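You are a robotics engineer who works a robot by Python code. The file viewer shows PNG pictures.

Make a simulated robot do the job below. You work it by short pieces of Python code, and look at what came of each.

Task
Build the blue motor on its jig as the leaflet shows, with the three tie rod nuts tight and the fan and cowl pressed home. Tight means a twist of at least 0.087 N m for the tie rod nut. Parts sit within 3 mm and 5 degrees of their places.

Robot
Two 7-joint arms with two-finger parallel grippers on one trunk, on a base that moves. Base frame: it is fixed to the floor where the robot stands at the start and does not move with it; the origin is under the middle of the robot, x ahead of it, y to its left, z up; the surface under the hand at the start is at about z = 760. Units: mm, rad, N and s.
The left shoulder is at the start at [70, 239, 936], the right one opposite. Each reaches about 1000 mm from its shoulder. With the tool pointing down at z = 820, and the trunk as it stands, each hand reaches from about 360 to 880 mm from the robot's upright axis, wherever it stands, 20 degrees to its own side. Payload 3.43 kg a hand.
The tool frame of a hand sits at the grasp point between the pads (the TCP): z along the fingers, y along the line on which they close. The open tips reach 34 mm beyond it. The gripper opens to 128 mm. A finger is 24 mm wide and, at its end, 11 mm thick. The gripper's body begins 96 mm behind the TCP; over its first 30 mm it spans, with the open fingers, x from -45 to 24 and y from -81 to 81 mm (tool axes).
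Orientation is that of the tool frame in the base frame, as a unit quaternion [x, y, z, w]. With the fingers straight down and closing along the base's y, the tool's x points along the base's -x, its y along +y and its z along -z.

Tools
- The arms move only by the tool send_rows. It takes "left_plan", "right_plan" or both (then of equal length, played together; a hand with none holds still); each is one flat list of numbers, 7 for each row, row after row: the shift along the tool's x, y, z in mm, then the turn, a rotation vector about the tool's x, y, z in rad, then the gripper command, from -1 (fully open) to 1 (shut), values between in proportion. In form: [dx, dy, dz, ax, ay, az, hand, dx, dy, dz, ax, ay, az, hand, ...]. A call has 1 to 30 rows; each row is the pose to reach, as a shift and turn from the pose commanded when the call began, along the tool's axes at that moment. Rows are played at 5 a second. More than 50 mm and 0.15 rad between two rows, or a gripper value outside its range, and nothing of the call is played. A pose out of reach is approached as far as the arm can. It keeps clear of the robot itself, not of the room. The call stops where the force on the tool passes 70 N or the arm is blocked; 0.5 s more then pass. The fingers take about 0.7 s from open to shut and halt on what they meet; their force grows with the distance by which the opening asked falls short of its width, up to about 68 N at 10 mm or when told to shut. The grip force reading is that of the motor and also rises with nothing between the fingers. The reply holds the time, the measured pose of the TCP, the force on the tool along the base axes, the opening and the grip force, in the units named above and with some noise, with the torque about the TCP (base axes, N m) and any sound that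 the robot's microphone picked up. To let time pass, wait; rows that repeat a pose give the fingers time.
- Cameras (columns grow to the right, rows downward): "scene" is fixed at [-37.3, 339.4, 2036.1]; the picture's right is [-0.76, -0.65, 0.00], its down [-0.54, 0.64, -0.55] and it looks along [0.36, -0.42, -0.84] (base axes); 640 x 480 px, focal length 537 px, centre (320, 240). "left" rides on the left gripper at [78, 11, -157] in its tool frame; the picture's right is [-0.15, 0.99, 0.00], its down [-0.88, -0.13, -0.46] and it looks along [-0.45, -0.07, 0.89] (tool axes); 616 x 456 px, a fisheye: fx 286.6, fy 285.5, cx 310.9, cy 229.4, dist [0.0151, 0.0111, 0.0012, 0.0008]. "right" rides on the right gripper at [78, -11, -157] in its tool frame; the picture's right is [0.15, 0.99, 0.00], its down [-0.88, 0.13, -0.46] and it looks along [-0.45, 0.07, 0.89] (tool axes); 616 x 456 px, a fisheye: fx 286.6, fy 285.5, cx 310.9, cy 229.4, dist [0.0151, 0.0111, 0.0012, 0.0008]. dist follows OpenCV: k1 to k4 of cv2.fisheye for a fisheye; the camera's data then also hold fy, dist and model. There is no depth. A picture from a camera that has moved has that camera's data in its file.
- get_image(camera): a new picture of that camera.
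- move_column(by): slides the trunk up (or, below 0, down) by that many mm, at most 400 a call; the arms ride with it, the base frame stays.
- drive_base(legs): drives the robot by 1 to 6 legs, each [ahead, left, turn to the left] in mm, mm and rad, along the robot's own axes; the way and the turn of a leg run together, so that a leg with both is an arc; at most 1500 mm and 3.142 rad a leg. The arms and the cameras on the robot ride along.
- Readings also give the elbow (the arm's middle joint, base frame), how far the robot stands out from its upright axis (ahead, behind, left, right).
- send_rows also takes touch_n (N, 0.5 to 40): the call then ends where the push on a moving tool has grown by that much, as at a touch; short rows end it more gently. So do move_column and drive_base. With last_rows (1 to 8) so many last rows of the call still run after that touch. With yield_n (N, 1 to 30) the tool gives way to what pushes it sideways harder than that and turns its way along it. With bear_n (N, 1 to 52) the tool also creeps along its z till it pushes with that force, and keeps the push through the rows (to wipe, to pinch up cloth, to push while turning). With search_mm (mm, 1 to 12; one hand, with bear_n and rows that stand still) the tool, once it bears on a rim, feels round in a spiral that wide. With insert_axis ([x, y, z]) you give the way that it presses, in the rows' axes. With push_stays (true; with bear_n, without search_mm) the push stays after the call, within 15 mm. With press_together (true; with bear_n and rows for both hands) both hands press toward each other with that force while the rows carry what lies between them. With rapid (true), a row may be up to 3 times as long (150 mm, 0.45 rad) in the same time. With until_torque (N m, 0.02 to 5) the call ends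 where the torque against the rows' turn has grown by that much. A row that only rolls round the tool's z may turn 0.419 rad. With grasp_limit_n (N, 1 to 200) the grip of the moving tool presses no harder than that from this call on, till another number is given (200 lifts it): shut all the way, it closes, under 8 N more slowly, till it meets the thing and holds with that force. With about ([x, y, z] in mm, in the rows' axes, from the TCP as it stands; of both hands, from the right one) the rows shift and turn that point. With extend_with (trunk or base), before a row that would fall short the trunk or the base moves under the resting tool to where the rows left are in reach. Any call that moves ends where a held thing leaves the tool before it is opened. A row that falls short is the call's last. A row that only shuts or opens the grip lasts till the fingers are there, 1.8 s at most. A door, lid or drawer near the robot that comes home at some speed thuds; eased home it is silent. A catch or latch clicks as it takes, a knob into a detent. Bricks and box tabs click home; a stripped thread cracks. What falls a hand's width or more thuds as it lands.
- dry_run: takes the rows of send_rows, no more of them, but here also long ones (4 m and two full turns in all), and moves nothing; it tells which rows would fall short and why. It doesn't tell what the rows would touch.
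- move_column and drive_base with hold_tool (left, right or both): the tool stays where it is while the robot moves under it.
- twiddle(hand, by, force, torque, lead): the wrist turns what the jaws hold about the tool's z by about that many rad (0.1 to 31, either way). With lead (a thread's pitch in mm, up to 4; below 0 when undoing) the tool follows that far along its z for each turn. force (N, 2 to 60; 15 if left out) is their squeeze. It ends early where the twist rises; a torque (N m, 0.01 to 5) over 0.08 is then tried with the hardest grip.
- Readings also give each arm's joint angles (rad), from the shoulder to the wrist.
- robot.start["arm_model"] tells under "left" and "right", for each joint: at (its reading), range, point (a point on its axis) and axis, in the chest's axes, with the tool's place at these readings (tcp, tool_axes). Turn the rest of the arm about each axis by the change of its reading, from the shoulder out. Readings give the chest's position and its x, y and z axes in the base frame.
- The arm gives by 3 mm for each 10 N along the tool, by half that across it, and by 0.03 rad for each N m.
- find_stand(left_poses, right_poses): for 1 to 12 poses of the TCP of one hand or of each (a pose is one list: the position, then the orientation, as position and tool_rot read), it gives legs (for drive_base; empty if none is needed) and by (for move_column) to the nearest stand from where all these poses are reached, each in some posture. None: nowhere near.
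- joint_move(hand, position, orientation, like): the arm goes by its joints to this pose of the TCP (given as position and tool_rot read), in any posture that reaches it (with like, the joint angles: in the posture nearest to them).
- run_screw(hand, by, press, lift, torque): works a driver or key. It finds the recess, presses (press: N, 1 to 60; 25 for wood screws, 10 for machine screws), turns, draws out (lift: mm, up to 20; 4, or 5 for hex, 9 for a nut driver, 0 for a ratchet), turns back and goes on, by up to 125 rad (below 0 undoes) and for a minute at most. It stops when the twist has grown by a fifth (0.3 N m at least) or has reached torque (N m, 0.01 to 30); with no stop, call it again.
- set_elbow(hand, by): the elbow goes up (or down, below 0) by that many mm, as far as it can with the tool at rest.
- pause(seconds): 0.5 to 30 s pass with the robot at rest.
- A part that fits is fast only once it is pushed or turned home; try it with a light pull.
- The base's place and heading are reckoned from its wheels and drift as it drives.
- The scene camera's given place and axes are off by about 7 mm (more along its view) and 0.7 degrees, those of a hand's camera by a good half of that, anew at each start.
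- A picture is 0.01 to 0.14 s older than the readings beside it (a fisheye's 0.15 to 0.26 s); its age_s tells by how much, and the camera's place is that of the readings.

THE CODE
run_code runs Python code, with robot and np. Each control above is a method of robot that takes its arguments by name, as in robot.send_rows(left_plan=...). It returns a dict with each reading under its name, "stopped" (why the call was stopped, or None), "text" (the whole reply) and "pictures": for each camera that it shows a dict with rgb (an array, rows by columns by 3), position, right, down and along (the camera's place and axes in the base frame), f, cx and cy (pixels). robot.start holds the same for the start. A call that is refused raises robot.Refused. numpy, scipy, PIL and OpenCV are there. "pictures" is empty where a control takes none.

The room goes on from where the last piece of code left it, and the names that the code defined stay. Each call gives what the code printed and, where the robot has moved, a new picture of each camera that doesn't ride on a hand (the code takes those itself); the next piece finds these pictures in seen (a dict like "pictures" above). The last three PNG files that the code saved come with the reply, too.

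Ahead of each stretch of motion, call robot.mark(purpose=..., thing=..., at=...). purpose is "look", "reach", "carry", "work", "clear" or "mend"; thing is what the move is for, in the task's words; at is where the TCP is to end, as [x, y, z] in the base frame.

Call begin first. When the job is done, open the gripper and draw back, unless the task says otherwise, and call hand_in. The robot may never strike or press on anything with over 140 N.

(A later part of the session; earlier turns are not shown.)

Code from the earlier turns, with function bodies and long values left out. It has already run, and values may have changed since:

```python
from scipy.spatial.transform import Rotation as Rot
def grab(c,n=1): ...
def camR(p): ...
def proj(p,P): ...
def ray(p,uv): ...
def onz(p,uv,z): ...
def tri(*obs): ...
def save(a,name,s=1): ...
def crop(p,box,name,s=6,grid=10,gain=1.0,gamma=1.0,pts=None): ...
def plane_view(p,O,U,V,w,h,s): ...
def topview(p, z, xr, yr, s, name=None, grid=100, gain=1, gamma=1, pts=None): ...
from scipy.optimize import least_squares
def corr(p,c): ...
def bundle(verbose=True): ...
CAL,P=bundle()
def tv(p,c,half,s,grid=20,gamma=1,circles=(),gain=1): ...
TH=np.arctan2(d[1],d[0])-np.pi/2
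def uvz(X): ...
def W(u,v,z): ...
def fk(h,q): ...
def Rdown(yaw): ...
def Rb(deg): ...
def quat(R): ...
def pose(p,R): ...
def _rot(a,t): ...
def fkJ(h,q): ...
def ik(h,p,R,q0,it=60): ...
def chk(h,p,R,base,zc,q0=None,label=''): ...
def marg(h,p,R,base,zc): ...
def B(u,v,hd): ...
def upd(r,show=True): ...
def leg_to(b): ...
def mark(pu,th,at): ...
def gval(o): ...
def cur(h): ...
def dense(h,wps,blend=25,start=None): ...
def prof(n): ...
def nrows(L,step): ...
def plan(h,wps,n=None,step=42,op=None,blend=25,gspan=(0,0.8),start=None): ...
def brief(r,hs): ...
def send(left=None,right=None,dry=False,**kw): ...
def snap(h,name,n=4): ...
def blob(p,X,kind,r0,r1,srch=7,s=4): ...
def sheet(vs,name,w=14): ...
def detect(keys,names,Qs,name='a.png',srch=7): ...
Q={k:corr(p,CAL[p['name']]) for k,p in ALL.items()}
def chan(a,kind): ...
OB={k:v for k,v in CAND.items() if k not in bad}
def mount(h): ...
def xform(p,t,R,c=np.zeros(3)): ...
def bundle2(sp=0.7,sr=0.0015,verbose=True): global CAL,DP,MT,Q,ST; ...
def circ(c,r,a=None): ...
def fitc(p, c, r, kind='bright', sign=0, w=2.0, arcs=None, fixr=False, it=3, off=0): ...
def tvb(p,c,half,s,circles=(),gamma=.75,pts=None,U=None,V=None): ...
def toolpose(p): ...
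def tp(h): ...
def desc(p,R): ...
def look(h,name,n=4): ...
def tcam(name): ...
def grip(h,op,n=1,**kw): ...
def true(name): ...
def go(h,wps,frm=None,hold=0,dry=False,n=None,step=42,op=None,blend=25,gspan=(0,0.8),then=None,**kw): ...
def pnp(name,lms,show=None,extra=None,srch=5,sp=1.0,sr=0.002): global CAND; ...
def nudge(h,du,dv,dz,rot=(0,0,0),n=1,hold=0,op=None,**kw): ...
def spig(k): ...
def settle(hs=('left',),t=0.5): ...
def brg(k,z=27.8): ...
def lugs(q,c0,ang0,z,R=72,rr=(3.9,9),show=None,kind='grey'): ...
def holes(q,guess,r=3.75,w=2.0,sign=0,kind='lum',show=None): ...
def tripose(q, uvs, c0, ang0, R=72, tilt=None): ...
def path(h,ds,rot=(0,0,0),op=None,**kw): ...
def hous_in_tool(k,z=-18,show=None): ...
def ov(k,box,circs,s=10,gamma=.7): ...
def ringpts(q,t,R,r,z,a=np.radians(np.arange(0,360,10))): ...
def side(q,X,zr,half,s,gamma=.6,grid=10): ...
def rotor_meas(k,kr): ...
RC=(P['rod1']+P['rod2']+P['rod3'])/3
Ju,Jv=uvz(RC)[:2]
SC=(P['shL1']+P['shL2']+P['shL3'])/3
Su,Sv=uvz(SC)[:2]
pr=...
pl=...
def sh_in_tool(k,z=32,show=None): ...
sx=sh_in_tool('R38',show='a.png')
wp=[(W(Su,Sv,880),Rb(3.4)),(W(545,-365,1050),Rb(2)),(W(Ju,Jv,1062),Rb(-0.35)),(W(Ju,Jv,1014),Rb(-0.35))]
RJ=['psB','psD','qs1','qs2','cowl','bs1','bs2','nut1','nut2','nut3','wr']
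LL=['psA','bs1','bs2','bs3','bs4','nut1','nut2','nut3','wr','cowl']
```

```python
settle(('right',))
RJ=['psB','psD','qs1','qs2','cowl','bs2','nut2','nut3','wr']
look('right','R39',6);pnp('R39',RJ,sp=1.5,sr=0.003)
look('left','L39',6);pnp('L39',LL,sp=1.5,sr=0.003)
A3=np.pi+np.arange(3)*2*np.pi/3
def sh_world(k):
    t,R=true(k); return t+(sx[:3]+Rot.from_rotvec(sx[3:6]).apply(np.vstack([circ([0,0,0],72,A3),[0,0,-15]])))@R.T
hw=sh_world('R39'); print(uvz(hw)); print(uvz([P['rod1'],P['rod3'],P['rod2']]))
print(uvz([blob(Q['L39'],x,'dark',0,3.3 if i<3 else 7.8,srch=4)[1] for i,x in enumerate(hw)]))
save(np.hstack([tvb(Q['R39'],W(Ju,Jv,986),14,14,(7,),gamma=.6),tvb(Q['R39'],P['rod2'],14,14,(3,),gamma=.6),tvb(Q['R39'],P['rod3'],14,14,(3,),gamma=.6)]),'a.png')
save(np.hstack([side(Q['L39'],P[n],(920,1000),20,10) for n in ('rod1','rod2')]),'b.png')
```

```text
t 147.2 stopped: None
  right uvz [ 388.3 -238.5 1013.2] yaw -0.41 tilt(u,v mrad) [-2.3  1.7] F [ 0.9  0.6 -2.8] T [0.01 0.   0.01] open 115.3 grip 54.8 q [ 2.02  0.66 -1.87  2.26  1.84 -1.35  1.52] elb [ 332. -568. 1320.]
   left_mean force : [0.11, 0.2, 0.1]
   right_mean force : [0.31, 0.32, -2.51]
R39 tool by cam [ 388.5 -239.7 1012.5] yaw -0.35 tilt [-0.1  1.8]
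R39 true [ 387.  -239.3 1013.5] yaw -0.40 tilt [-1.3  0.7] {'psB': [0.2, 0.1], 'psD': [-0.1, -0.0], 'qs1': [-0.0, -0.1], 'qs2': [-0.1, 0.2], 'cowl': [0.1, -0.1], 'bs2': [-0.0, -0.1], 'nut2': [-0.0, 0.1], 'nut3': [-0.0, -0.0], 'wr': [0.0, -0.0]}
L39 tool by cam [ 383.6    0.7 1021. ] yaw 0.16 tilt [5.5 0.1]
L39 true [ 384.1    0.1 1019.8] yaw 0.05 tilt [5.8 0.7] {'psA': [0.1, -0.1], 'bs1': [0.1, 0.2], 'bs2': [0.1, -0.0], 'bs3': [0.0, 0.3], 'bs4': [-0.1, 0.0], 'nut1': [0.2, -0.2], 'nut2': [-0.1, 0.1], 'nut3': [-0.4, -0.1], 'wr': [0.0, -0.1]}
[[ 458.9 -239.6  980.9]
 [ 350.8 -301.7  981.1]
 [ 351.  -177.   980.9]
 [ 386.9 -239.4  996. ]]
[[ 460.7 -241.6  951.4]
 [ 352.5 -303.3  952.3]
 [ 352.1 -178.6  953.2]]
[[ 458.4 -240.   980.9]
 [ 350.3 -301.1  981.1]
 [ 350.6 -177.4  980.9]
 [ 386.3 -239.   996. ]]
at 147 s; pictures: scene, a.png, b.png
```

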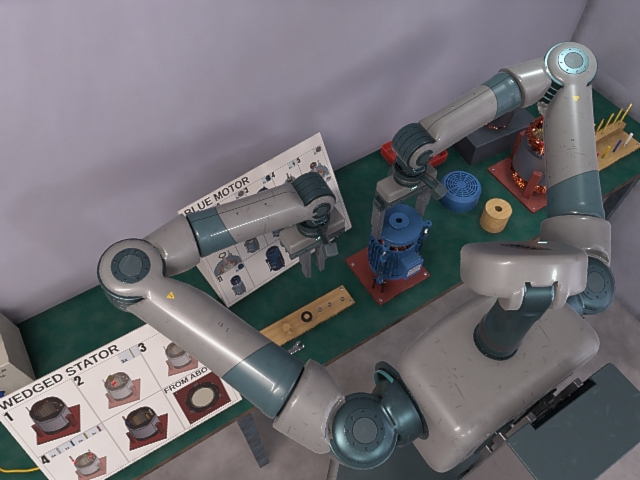

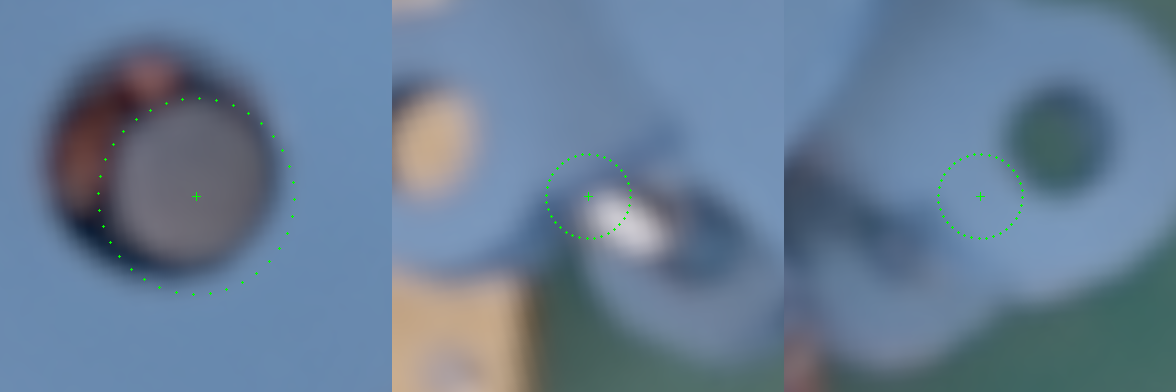

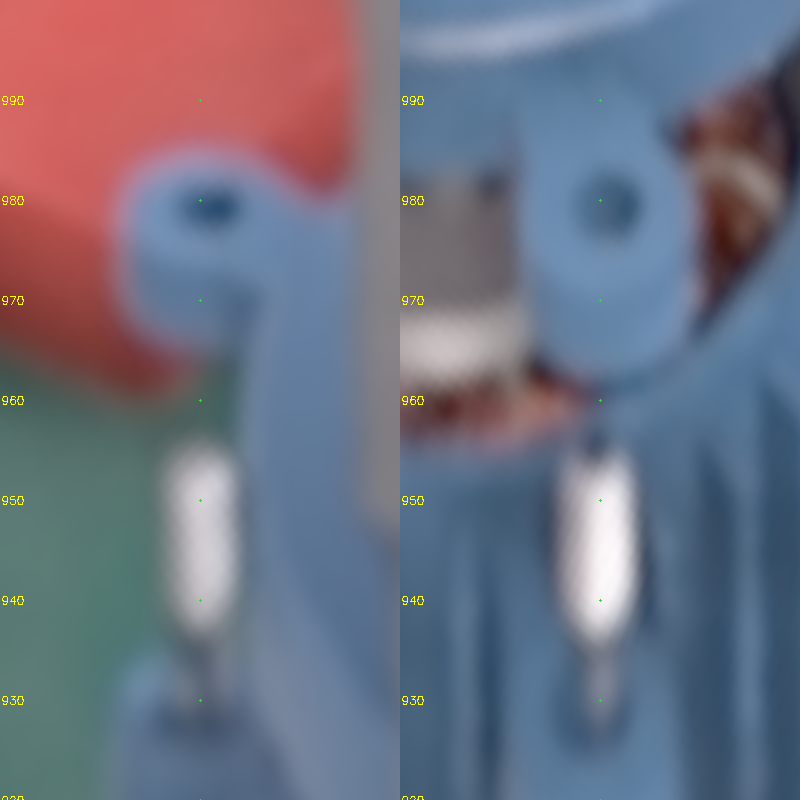

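```python
dz=[-0.5,-2,-4,-6,-9,-13,-17,-19,-21,-23,-25,-27,-29,-31,-33,-35,-37,-39,-41,-43,-45,-47,-49]
path('right',[(1.6,-1.75,z) for z in dz],touch_n=7)
settle(('right',))
look('right','R40',6);pnp('R40',RJ,sp=1.5,sr=0.003);crop(R40,(200,100,440,300),'a.png',s=5,gamma=.7)
look('left','L40',6);pnp('L40',LL,sp=1.5,sr=0.003);crop(L40,(0,150,190,330),'b.png',s=6,gamma=.7)
print(uvz(sh_world('R40')))
```

```text
t 152.1 stopped: stopped in row 22 (right hand): the force on the tool changed by as much as was asked; the commanded pose now lies on the row's line, as far along as the tool got
  right uvz [ 389.4 -241.2  974.4] yaw -0.18 tilt(u,v mrad) [-0.6  4. ] F [-2.6  4.6 -0.2] T [-0.03  0.05  0.06] open 115.3 grip 54.1 q [ 1.96  0.66 -1.92  2.27  1.75 -1.3   1.54] elb [ 341. -567. 1298.]
   right joints allow a turn about the tool's z of : [1.571, -4.538]
   stopped in row 22 (right hand) : the force on the tool changed by as much as was asked; the commanded pose now lies on the row's line, as far along as the tool got
t 152.6 stopped: None
  right uvz [ 389.4 -241.2  974.4] yaw -0.18 tilt(u,v mrad) [-0.6  4. ] F [-2.6  3.4  0.4] T [-0.06  0.    0.06] open 115.3 grip 54.9 q [ 1.96  0.66 -1.92  2.27  1.75 -1.3   1.54] elb [ 341. -567. 1298.]
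   left_mean force : [0.09, 0.36, -0.2]
   right_mean force : [-1.36, 3.51, -0.44]
R40 tool by cam [ 389.4 -243.3  975.3] yaw -0.25 tilt [-1.6  1.3]
R40 true [ 389.7 -241.6  975. ] yaw -0.28 tilt [-1.5  0.5] {'psB': [0.2, 0.1], 'psD': [0.2, -0.2], 'qs1': [-0.1, 0.1], 'qs2': [-0.0, 0.1], 'cowl': [0.0, -0.1], 'bs2': [-0.1, -0.1], 'nut2': [-0.1, 0.0], 'nut3': [0.0, 0.0], 'wr': [-0.0, 0.1]}
L40 tool by cam [ 383.4    1.2 1020.2] yaw 0.14 tilt [5.7 0.7]
L40 true [ 383.6    1.1 1019.8] yaw -0.02 tilt [ 6.8 -1.4] {'psA': [0.1, 0.1], 'bs1': [0.4, 0.6], 'bs2': [-0.1, 0.1], 'bs3': [-0.1, -0.1], 'bs4': [-0.1, -0.1], 'nut1': [0.2, 0.3], 'nut2': [0.1, -0.0], 'nut3': [-0.2, -0.2], 'wr': [-0.0, -0.2], 'cowl': [-0.8, -1.2]}
[[ 461.6 -241.8  942.4]
 [ 353.5 -304.1  942.6]
 [ 353.6 -179.4  942.4]
 [ 389.6 -241.8  957.5]]
at 153 s; pictures: scene, a.png, b.png
```

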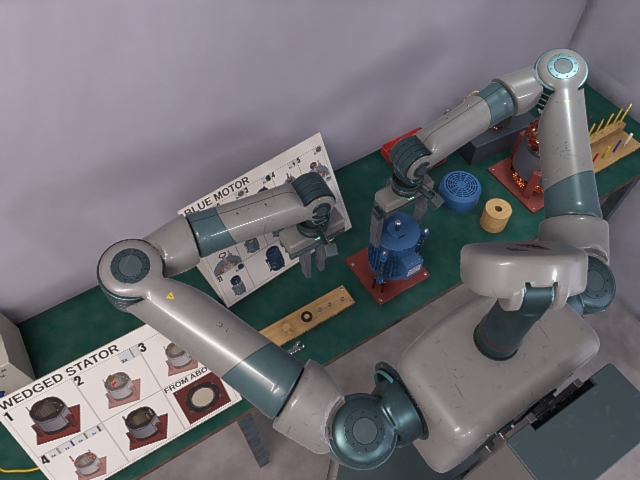

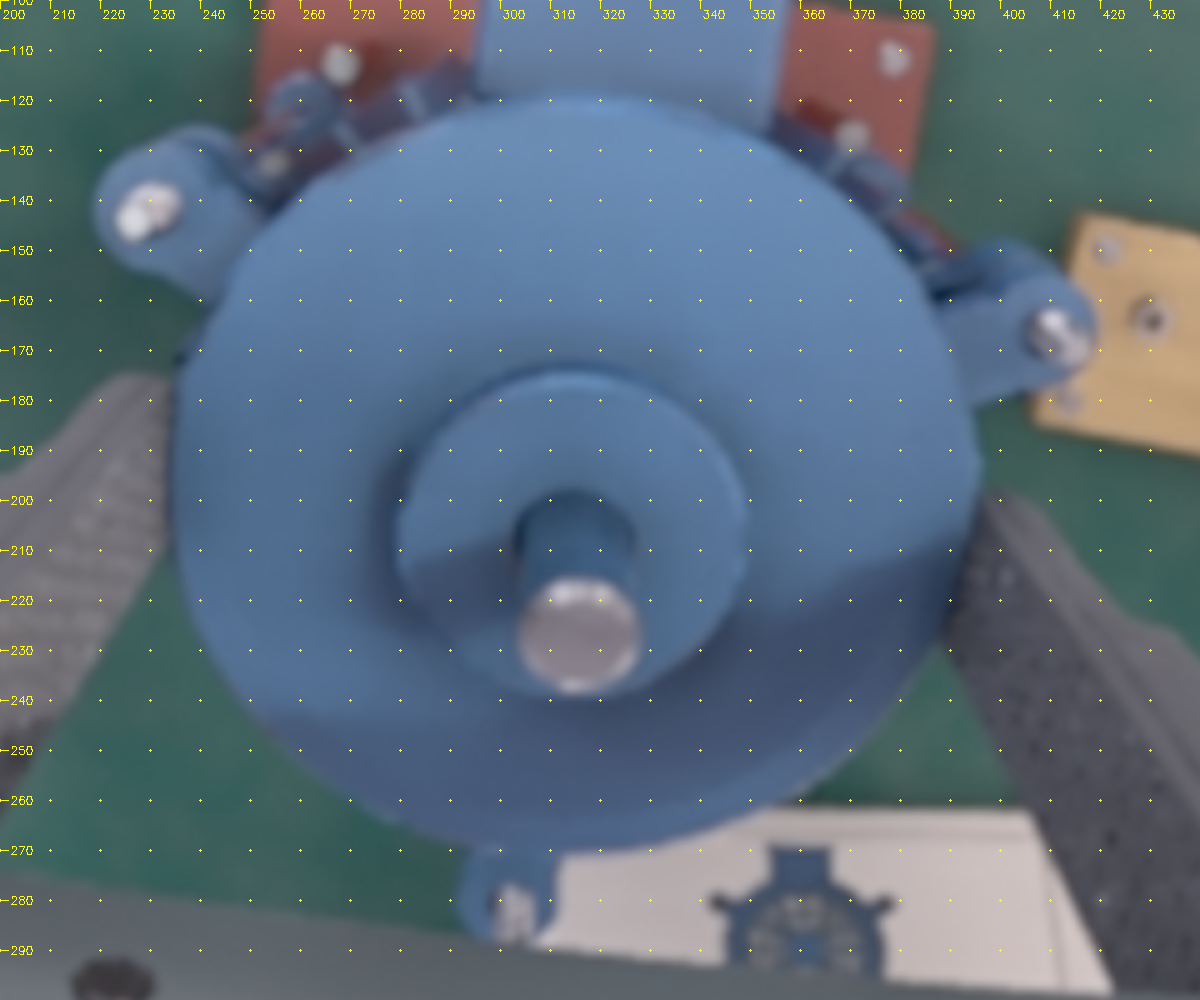

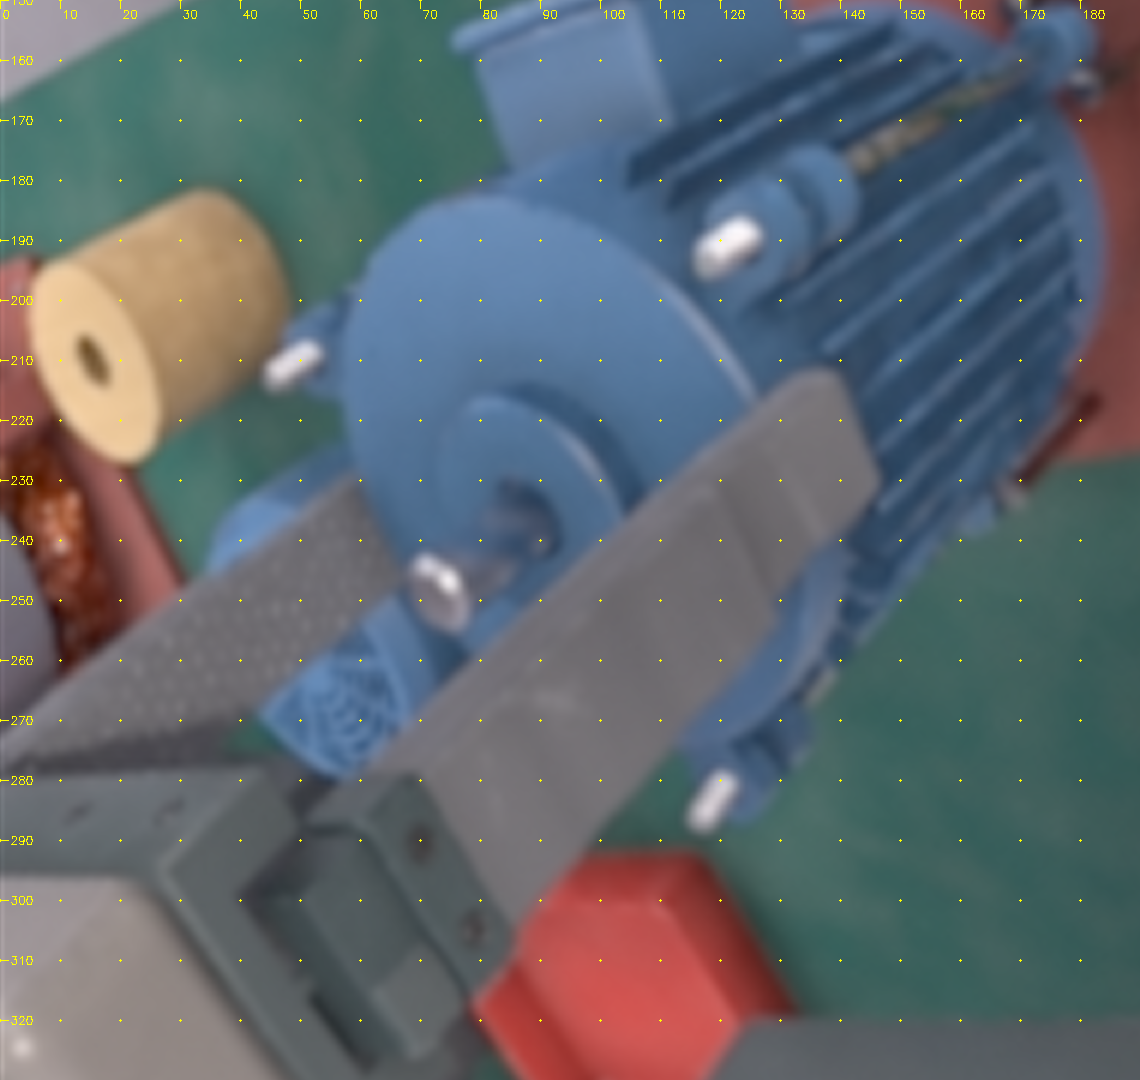

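```python
mark('work','rear end shield',W(Ju,Jv,973.5))
path('right',[(-1.1,0.9,z) for z in (0,-2,-4,-6,-6,-6)])
look('right','R41',6);pnp('R41',RJ,sp=1.5,sr=0.003); print(uvz(sh_world('R41')))
```

```text
t 153.8 stopped: None
  right uvz [ 389.2 -241.   974.1] yaw -0.52 tilt(u,v mrad) [1.7 2.3] F [-0.1 -1.  15.2] T [-0.46  0.04 -0.13] open 115.5 grip 55.2 q [ 1.96  0.66 -1.91  2.27  1.74 -1.3   1.55] elb [ 343. -565. 1296.]
   left_mean force : [0.12, 0.04, -0.07]
   right_mean force : [0.32, -0.31, 12.94]
   right joints allow a turn about the tool's z of : [1.396, -4.538]
R41 tool by cam [ 389.8 -241.6  975.2] yaw -0.48 tilt [2.9 1.4]
R41 true [ 389.4 -241.3  974.7] yaw -0.42 tilt [ 1.  -0.3] {'psB': [-0.0, 0.0], 'psD': [0.2, -0.2], 'qs1': [-0.3, 0.3], 'qs2': [0.2, -0.4], 'cowl': [-0.0, 0.1], 'bs2': [-0.1, 0.0], 'nut2': [-0.1, 0.0], 'nut3': [0.2, 0.0], 'wr': [-0.0, -0.1]}
[[ 461.4 -241.7  942.3]
 [ 353.2 -303.8  942.3]
 [ 353.6 -179.1  942. ]
 [ 389.4 -241.5  957.2]]
at 154 s; pictures: scene
```

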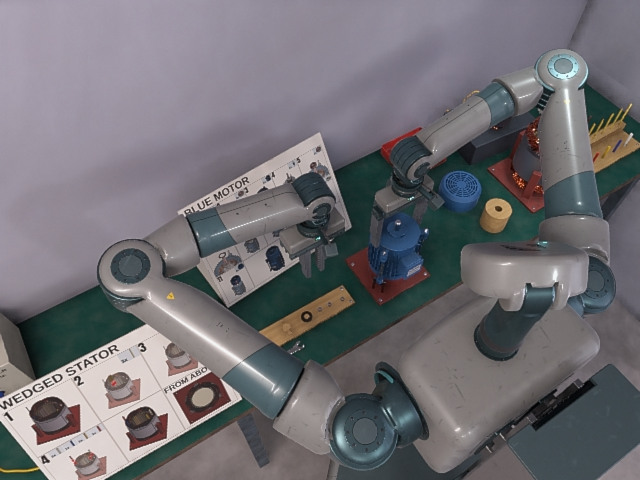

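```python
mark('clear','rear end shield',W(400,-520,1000))
path('right',[(0,0,4,0),(0,0,4,128)])
go('right',[(W(389,-241.3,1045),Rb(0)),(W(395,-380,1045),Rb(0)),(W(400,-520,1000),Rb(0))],blend=12,step=36,hold=2)
RW=['psC','psD','qs1','qs2','qs3','cowl']
look('right','R42',6);pnp('R42',RW,sp=1.5,sr=0.003);crop(R42,(470,130,616,290),'a.png',s=7,gamma=.7)
look('left','L42',8);pnp('L42',LL,sp=1.5,sr=0.003);crop(L42,(30,160,160,300),'b.png',s=8,gamma=.8)
save(np.hstack([side(Q['L42'],P['rod1'],(910,970),28,10,gamma=.9),side(Q['R42'],P['rod1'],(910,970),28,10,gamma=.9)]),'c.png')
```

```text
t 154.8 stopped: None
  right uvz [ 389.5 -242.6  972.1] yaw -0.52 tilt(u,v mrad) [2.  0.3] F [-0.5 -0.3  0.7] T [ 0.02  0.01 -0.02] open 128.1 grip 0.0 q [ 1.96  0.66 -1.92  2.28  1.74 -1.3   1.55] elb [ 341. -568. 1295.]
   right joints allow a turn about the tool's z of : [1.571, -4.538]
t 158.6 stopped: None
  right uvz [ 401.  -519.9 1001.6] yaw -0.07 tilt(u,v mrad) [1.7 2.3] F [-0.1 -0.   0.5] T [ 0.02 -0.    0.02] open 128.1 grip 0.1 q [ 2.05  1.31 -1.93  2.12  1.73 -1.6   0.79] elb [ 137. -737. 1224.]
   left_mean force : [-0.12, 0.09, -0.09]
   right_mean force : [0.08, -0.31, 0.24]
   right joints allow a turn about the tool's z of : [2.094, -3.665]
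R42 tool by cam [ 402.1 -518.9 1000.9] yaw -0.04 tilt [0.5 2.7]
R42 true [ 401.8 -519.2 1001.6] yaw -0.03 tilt [0.3 1.4] {'psC': [-0.0, 0.2], 'psD': [-0.0, -0.1], 'qs1': [-0.0, -0.0], 'qs2': [0.3, 0.4], 'qs3': [-0.2, -0.2], 'cowl': [-0.1, -0.2]}
L42 tool by cam [ 384.2   -1.3 1019.6] yaw 0.15 tilt [ 5.2 -1. ]
L42 true [ 384.3   -0.5 1019.4] yaw 0.09 tilt [4.8 0.7] {'psA': [0.2, -0.0], 'bs1': [0.1, 0.0], 'bs2': [-0.2, -0.2], 'bs3': [-0.2, -0.1], 'bs4': [0.1, 0.0], 'nut1': [0.2, 0.1], 'nut2': [-0.1, 0.0], 'nut3': [-0.2, 0.1], 'wr': [0.2, 0.0], 'cowl': [-0.0, -0.1]}
at 159 s; pictures: scene, a.png, b.png, c.png
```

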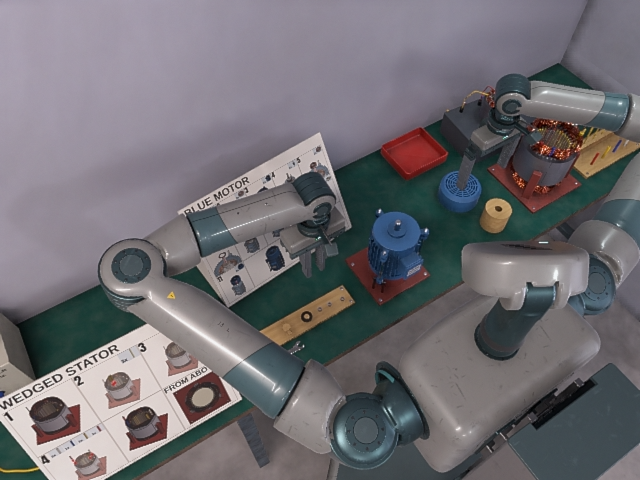

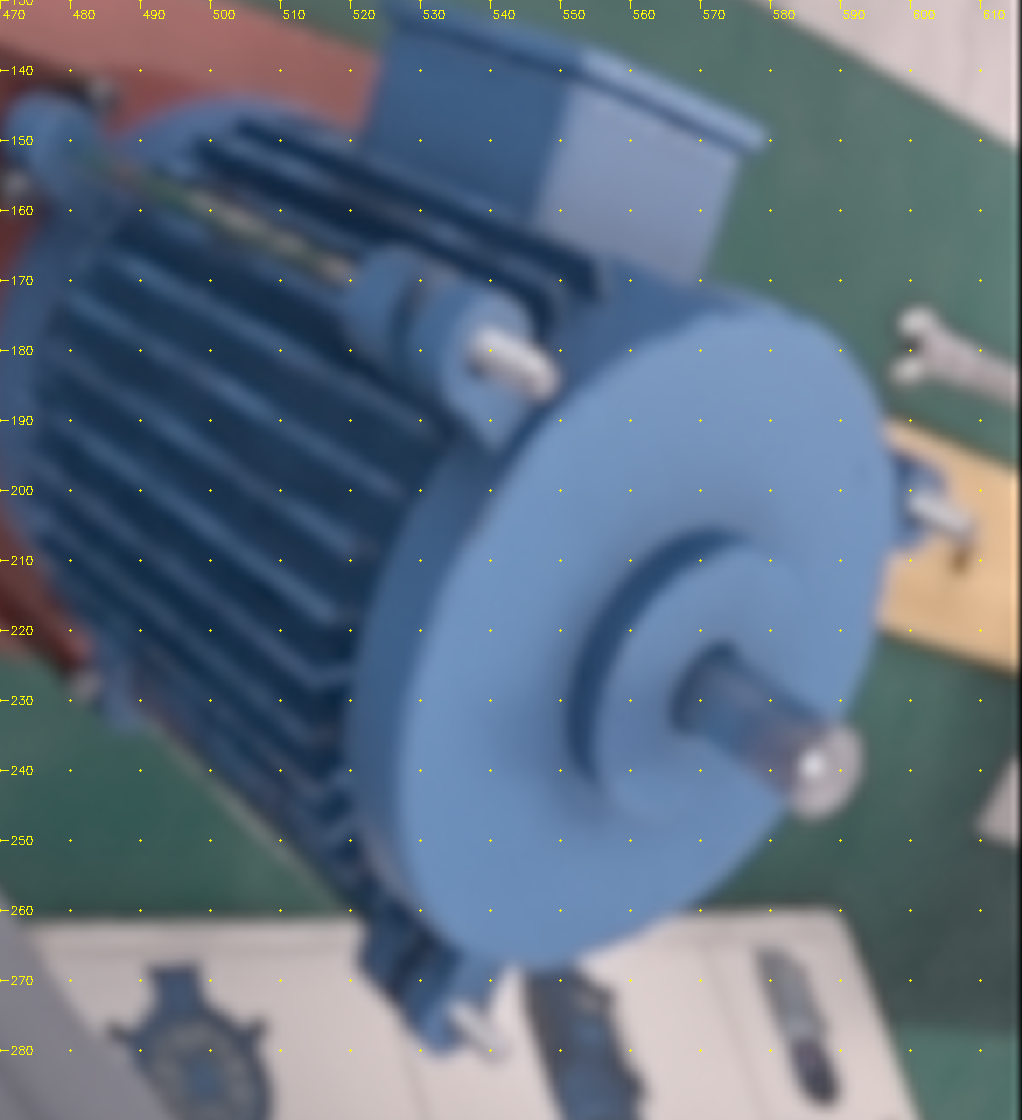

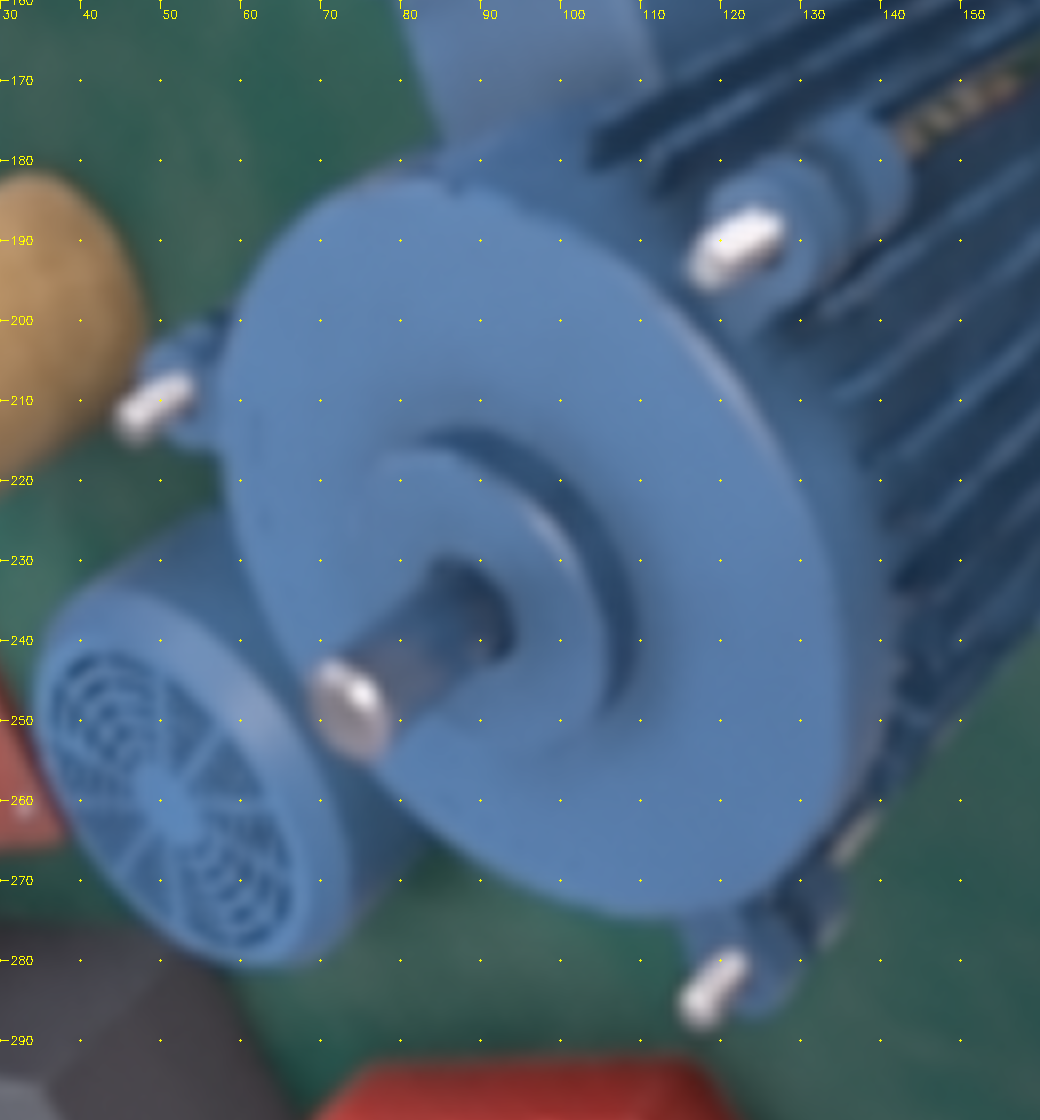

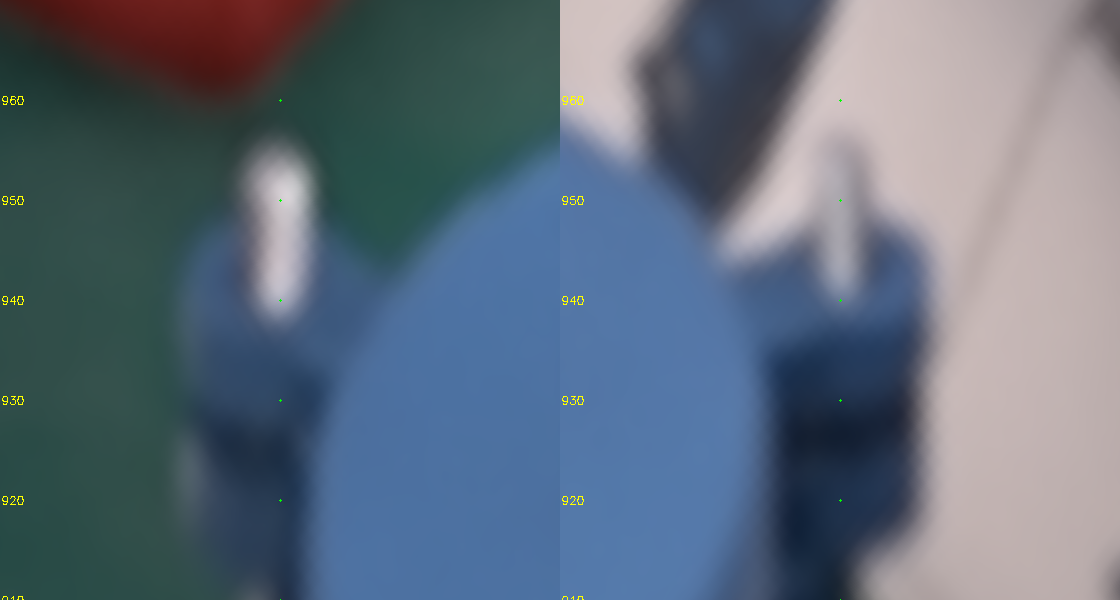

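```python
for z in (944,946,948,950):
    for k in ('L42','R42'):
        off=np.arctan2(*(RC-Q[k]['position'])[1::-1])
        c,r,e,E=fitc(Q[k],W(389,-241.3,z),57,'lum',-1,w=3.5,off=off); print(z,k,uvz(c),round(r,2),round(e,2))
for z in (24,26,28,30):
    c,r,e,E=fitc(tcam('R38'),[0,0,z],57,'lum',-1,w=3,arcs=[(100,170),(190,260),(-50,50)]); print(z,c,r,e)
save(np.hstack([tvb(Q[k],W(389,-241.3,947),85,4.5,(57.5,),gamma=.8) for k in ('L42','R42')]),'a.png')
for n,a,b in (('rod1',(117.3,285.8),(540.3,279.5)),('rod2',(118.8,193),(607.3,204.7)),('rod3',(46.5,212.5),(547,184.3))):
    X,e=tri((Q['L42'],a),(Q['R42'],b)); print(n,uvz(X),e)
X,e=tri((Q['L42'],(73.2,249.2)),(Q['R42'],(587.7,240.3)));print('shaft',uvz(X),e)
save(np.vstack([np.hstack([tvb(Q[k],P[n],10,16,gamma=1) for k in ('L7','L9','L31','L42')]) for n in ('nut1','nut2','nut3')]),'b.png')
```

```text
944 L42 [ 390.9 -244.7  944. ] 58.9 0.3
944 R42 [ 391.3 -234.9  944. ] 59.44 0.42
946 L42 [ 390.1 -242.5  946. ] 58.39 0.31
946 R42 [ 390.8 -237.7  946. ] 58.93 0.39
948 L42 [ 389.4 -240.3  948. ] 57.89 0.33
948 R42 [ 390.2 -240.5  948. ] 58.36 0.41
950 L42 [ 388.6 -238.   950. ] 57.37 0.32
950 R42 [ 389.6 -243.2  950. ] 57.86 0.38
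24 [ 1.862 -0.016 24.   ] 57.07250414605438 0.29946769549939134
26 [ 1.153  0.199 26.   ] 57.685343264215454 0.26860224182457415
28 [ 0.329  0.311 28.   ] 58.322403685888936 0.29665370332264374
30 [-0.51   0.368 30.   ] 58.94931408397846 0.29941939912505333
rod1 [ 460.9 -241.3  952.2] [array([0. , 0.2]), array([ 0. , -0.2])]
rod2 [ 352.7 -178.9  952.5] [array([-0. , -0.2]), array([-0. ,  0.1])]
rod3 [ 353.1 -302.   953.2] [array([0.1, 0.4]), array([ 0.1, -0.5])]
shaft [ 389.7 -241.   985.1] [array([0. , 0.1]), array([ 0. , -0.1])]
at 159 s; pictures: a.png, b.png
```

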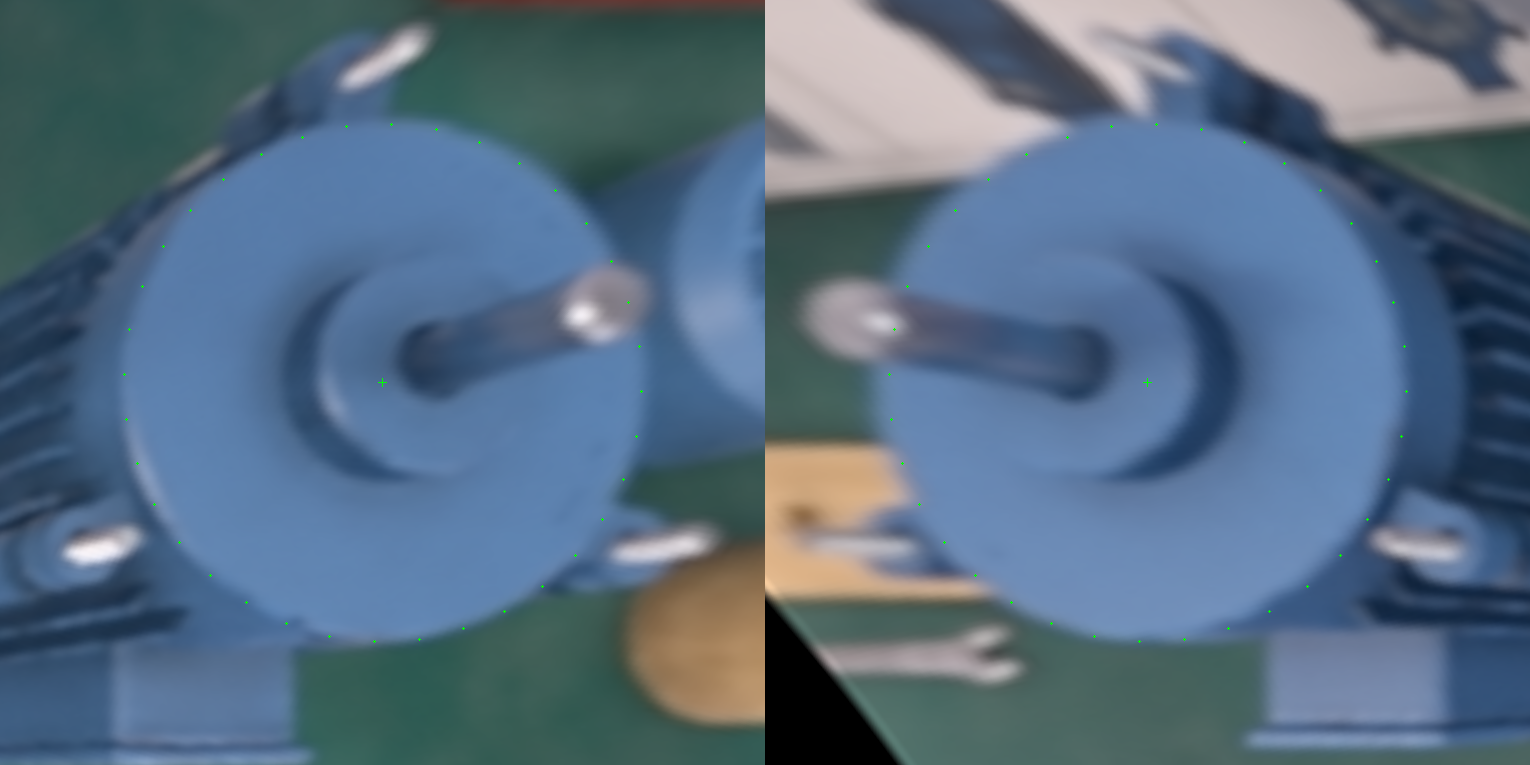

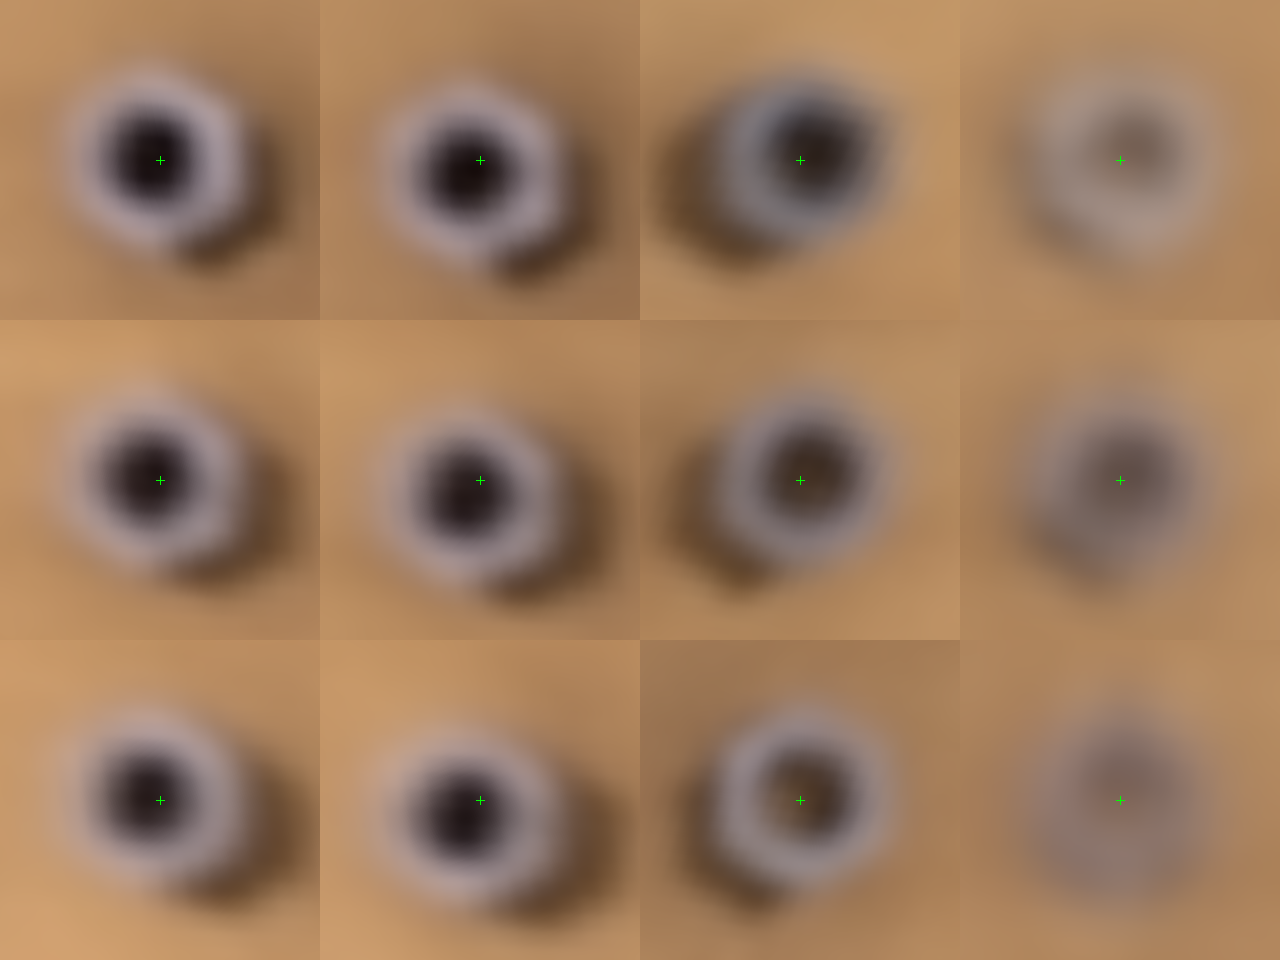

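```python
X0=np.array([-1.0,0,0])   # roll axis in my tool frame
TIP=37.3
def at(p,R,loc): return np.array(p)-R@np.array(loc,float)
n3=P['nut3'].copy(); n3[2]=772.3
tgt=at(np.r_[n3[:2],782],Rb(60),X0+[0,0,TIP])
mark('reach','tie rod nut',at(np.r_[n3[:2],766.7],Rb(60),X0+[0,0,TIP]))
go('left',[(tgt+[0,0,50],Rb(60)),(tgt,Rb(60))],frm='L42',op=19,blend=12,hold=2)
look('left','L43',6);pnp('L43',['bs1','bs2','bs3','bs4','nut1','nut2','nut3','psA','psB','wr'],show='b.png',sp=1.5,sr=0.003);save(L43['rgb'],'a.png',2)
save(np.hstack([tvb(Q['L43'],np.r_[P[n][:2],772.3],10,20,gamma=1) for n in ('nut1','nut2','nut3')]),'c.png')
```

```text
t 161.6 stopped: None
  left uvz [382.5 -18.1 820.7] yaw 59.96 tilt(u,v mrad) [-1.3  1.6] F [1.  0.1 0.5] T [-0.    0.01  0.01] open 20.5 grip 0.0 q [ 1.57  0.44 -1.92  2.16  1.37 -1.29  2.8 ] elb [ 406.  306. 1162.]
   left_mean force : [0.53, -0.14, -0.77]
   right_mean force : [-0.02, -0.08, 0.07]
   left joints allow a turn about the tool's z of : [5.76, -0.175]
L43 tool by cam [384.2 -18.2 820.5] yaw 59.99 tilt [0.2 2.3]
L43 true [383.  -18.4 821.1] yaw 60.10 tilt [ 0.1 -1. ] {'bs1': [0.0, 0.1], 'bs2': [-0.1, 0.1], 'nut1': [0.0, 0.1], 'nut2': [-0.1, -0.0], 'nut3': [0.2, 0.3], 'psA': [-0.1, -0.9], 'wr': [0.1, -0.4]}
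at 162 s; pictures: scene, b.png, a.png, c.png
```

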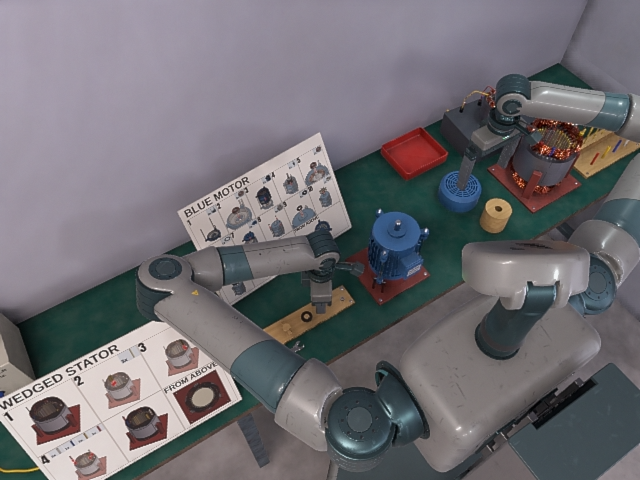

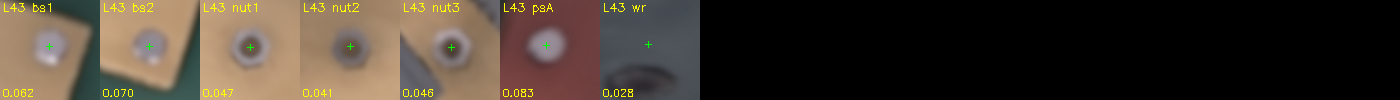

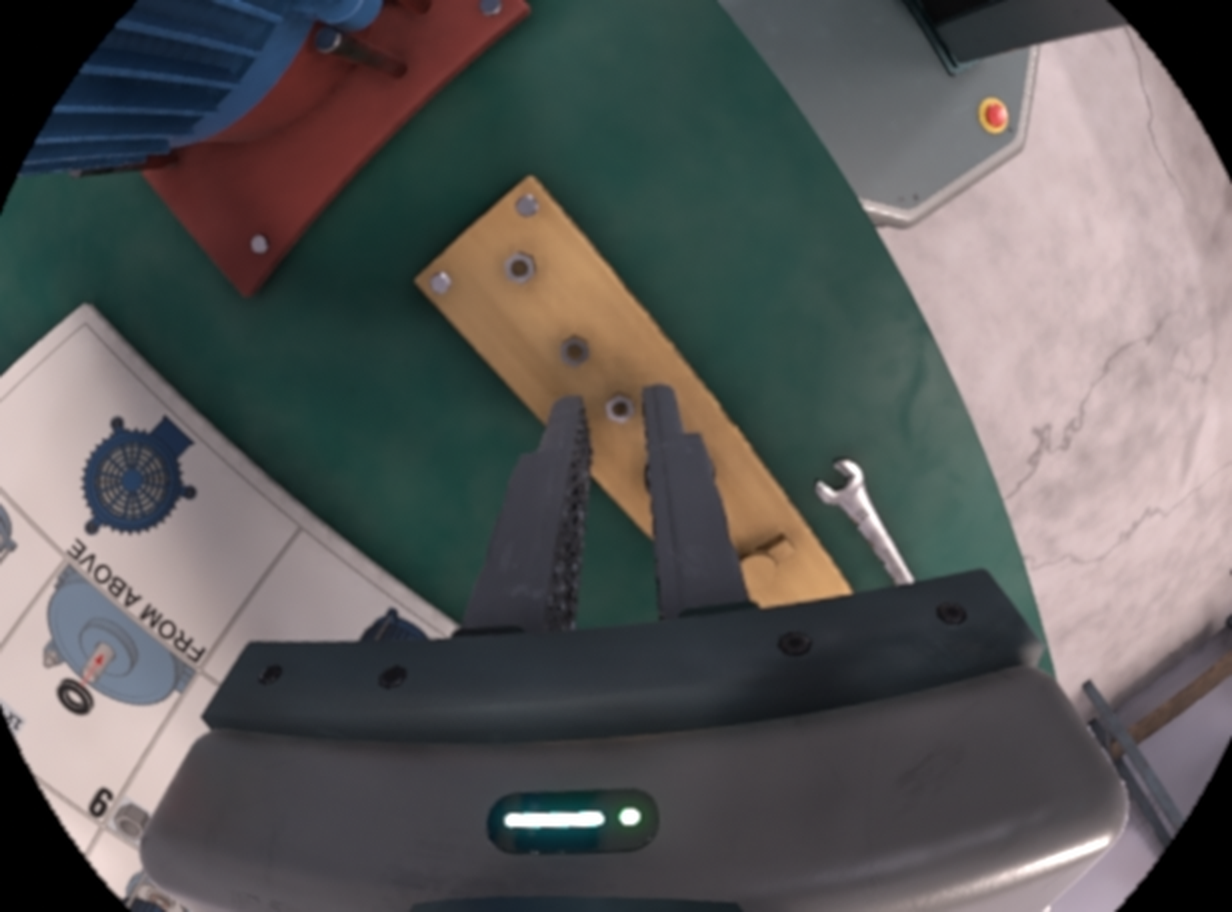

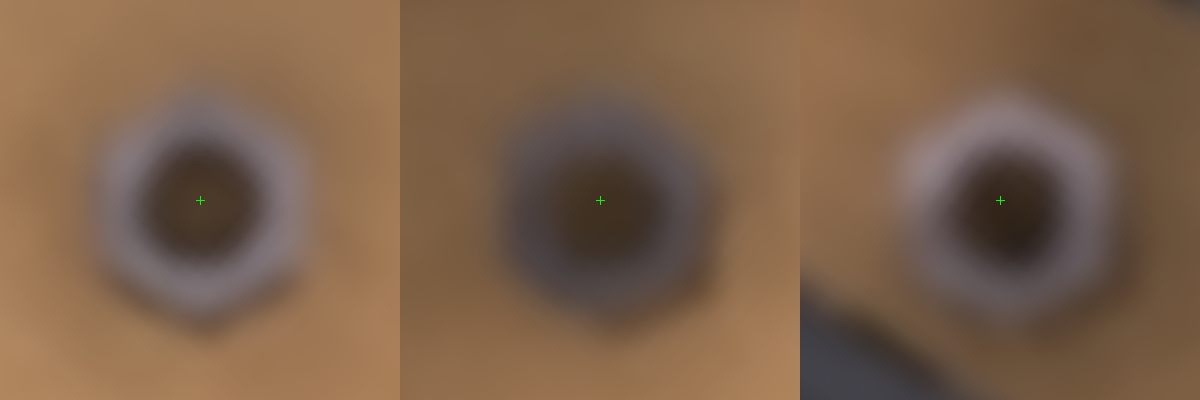

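```python
for k in [k for k in OB if k in (('L43','wr'),)]: del OB[k]
n3=np.r_[(P['nut3']+W(-0.2,-0.25,0))[:2],772]
go('left',[(at(np.r_[n3[:2],767.2],Rb(60),X0+[0,0,TIP]),Rb(60))],frm='L43',step=9,hold=2)
look('left','L44',6);pnp('L44',['bs1','bs2','nut1','nut2','nut3','psA'],sp=1.5,sr=0.003);crop(L44,(280,185,340,240),'a.png',s=14,gamma=.8)
t,R=true('L44');print('nut in tool',R.T@(n3-t))
def nut_in_tool(k,z):
    q=tcam(k); Y=blob(q,np.r_[X0[:2],z],'dark',0,2.8,srch=3)[1]; c,r,e,E=fitc(q,Y,2.9,'lum',1,w=1.2); return c,r
print(nut_in_tool('L44',(R.T@(n3-t))[2]))
```

```text
t 162.6 stopped: None
  left uvz [382.6 -16.  803.5] yaw 59.96 tilt(u,v mrad) [-1.3  1.6] F [-0.1  0.8  0.1] T [-0.08  0.01 -0.02] open 20.5 grip 0.0 q [ 1.54  0.44 -1.93  2.15  1.33 -1.28  2.8 ] elb [ 406.  303. 1148.]
   left_mean force : [-0.32, -0.15, 0.15]
   right_mean force : [0.3, -0.26, -0.01]
   left joints allow a turn about the tool's z of : [5.934, -0.175]
L44 tool by cam [382.4 -15.7 803.4] yaw 59.90 tilt [-0.7  1.5]
L44 true [382.8 -16.8 803.6] yaw 59.83 tilt [-0.3  0.3] {'bs1': [0.4, 0.3], 'bs2': [-0.2, 0.1], 'nut1': [-0.1, 0.0], 'nut2': [-0.1, -0.1], 'nut3': [0.2, -0.0], 'psA': [-0.1, -0.4]}
nut in tool [-0.535 -0.243 31.633]
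(array([-0.774, -0.326, 31.633]), np.float64(2.911324618319349))
at 163 s; pictures: scene, a.png
```

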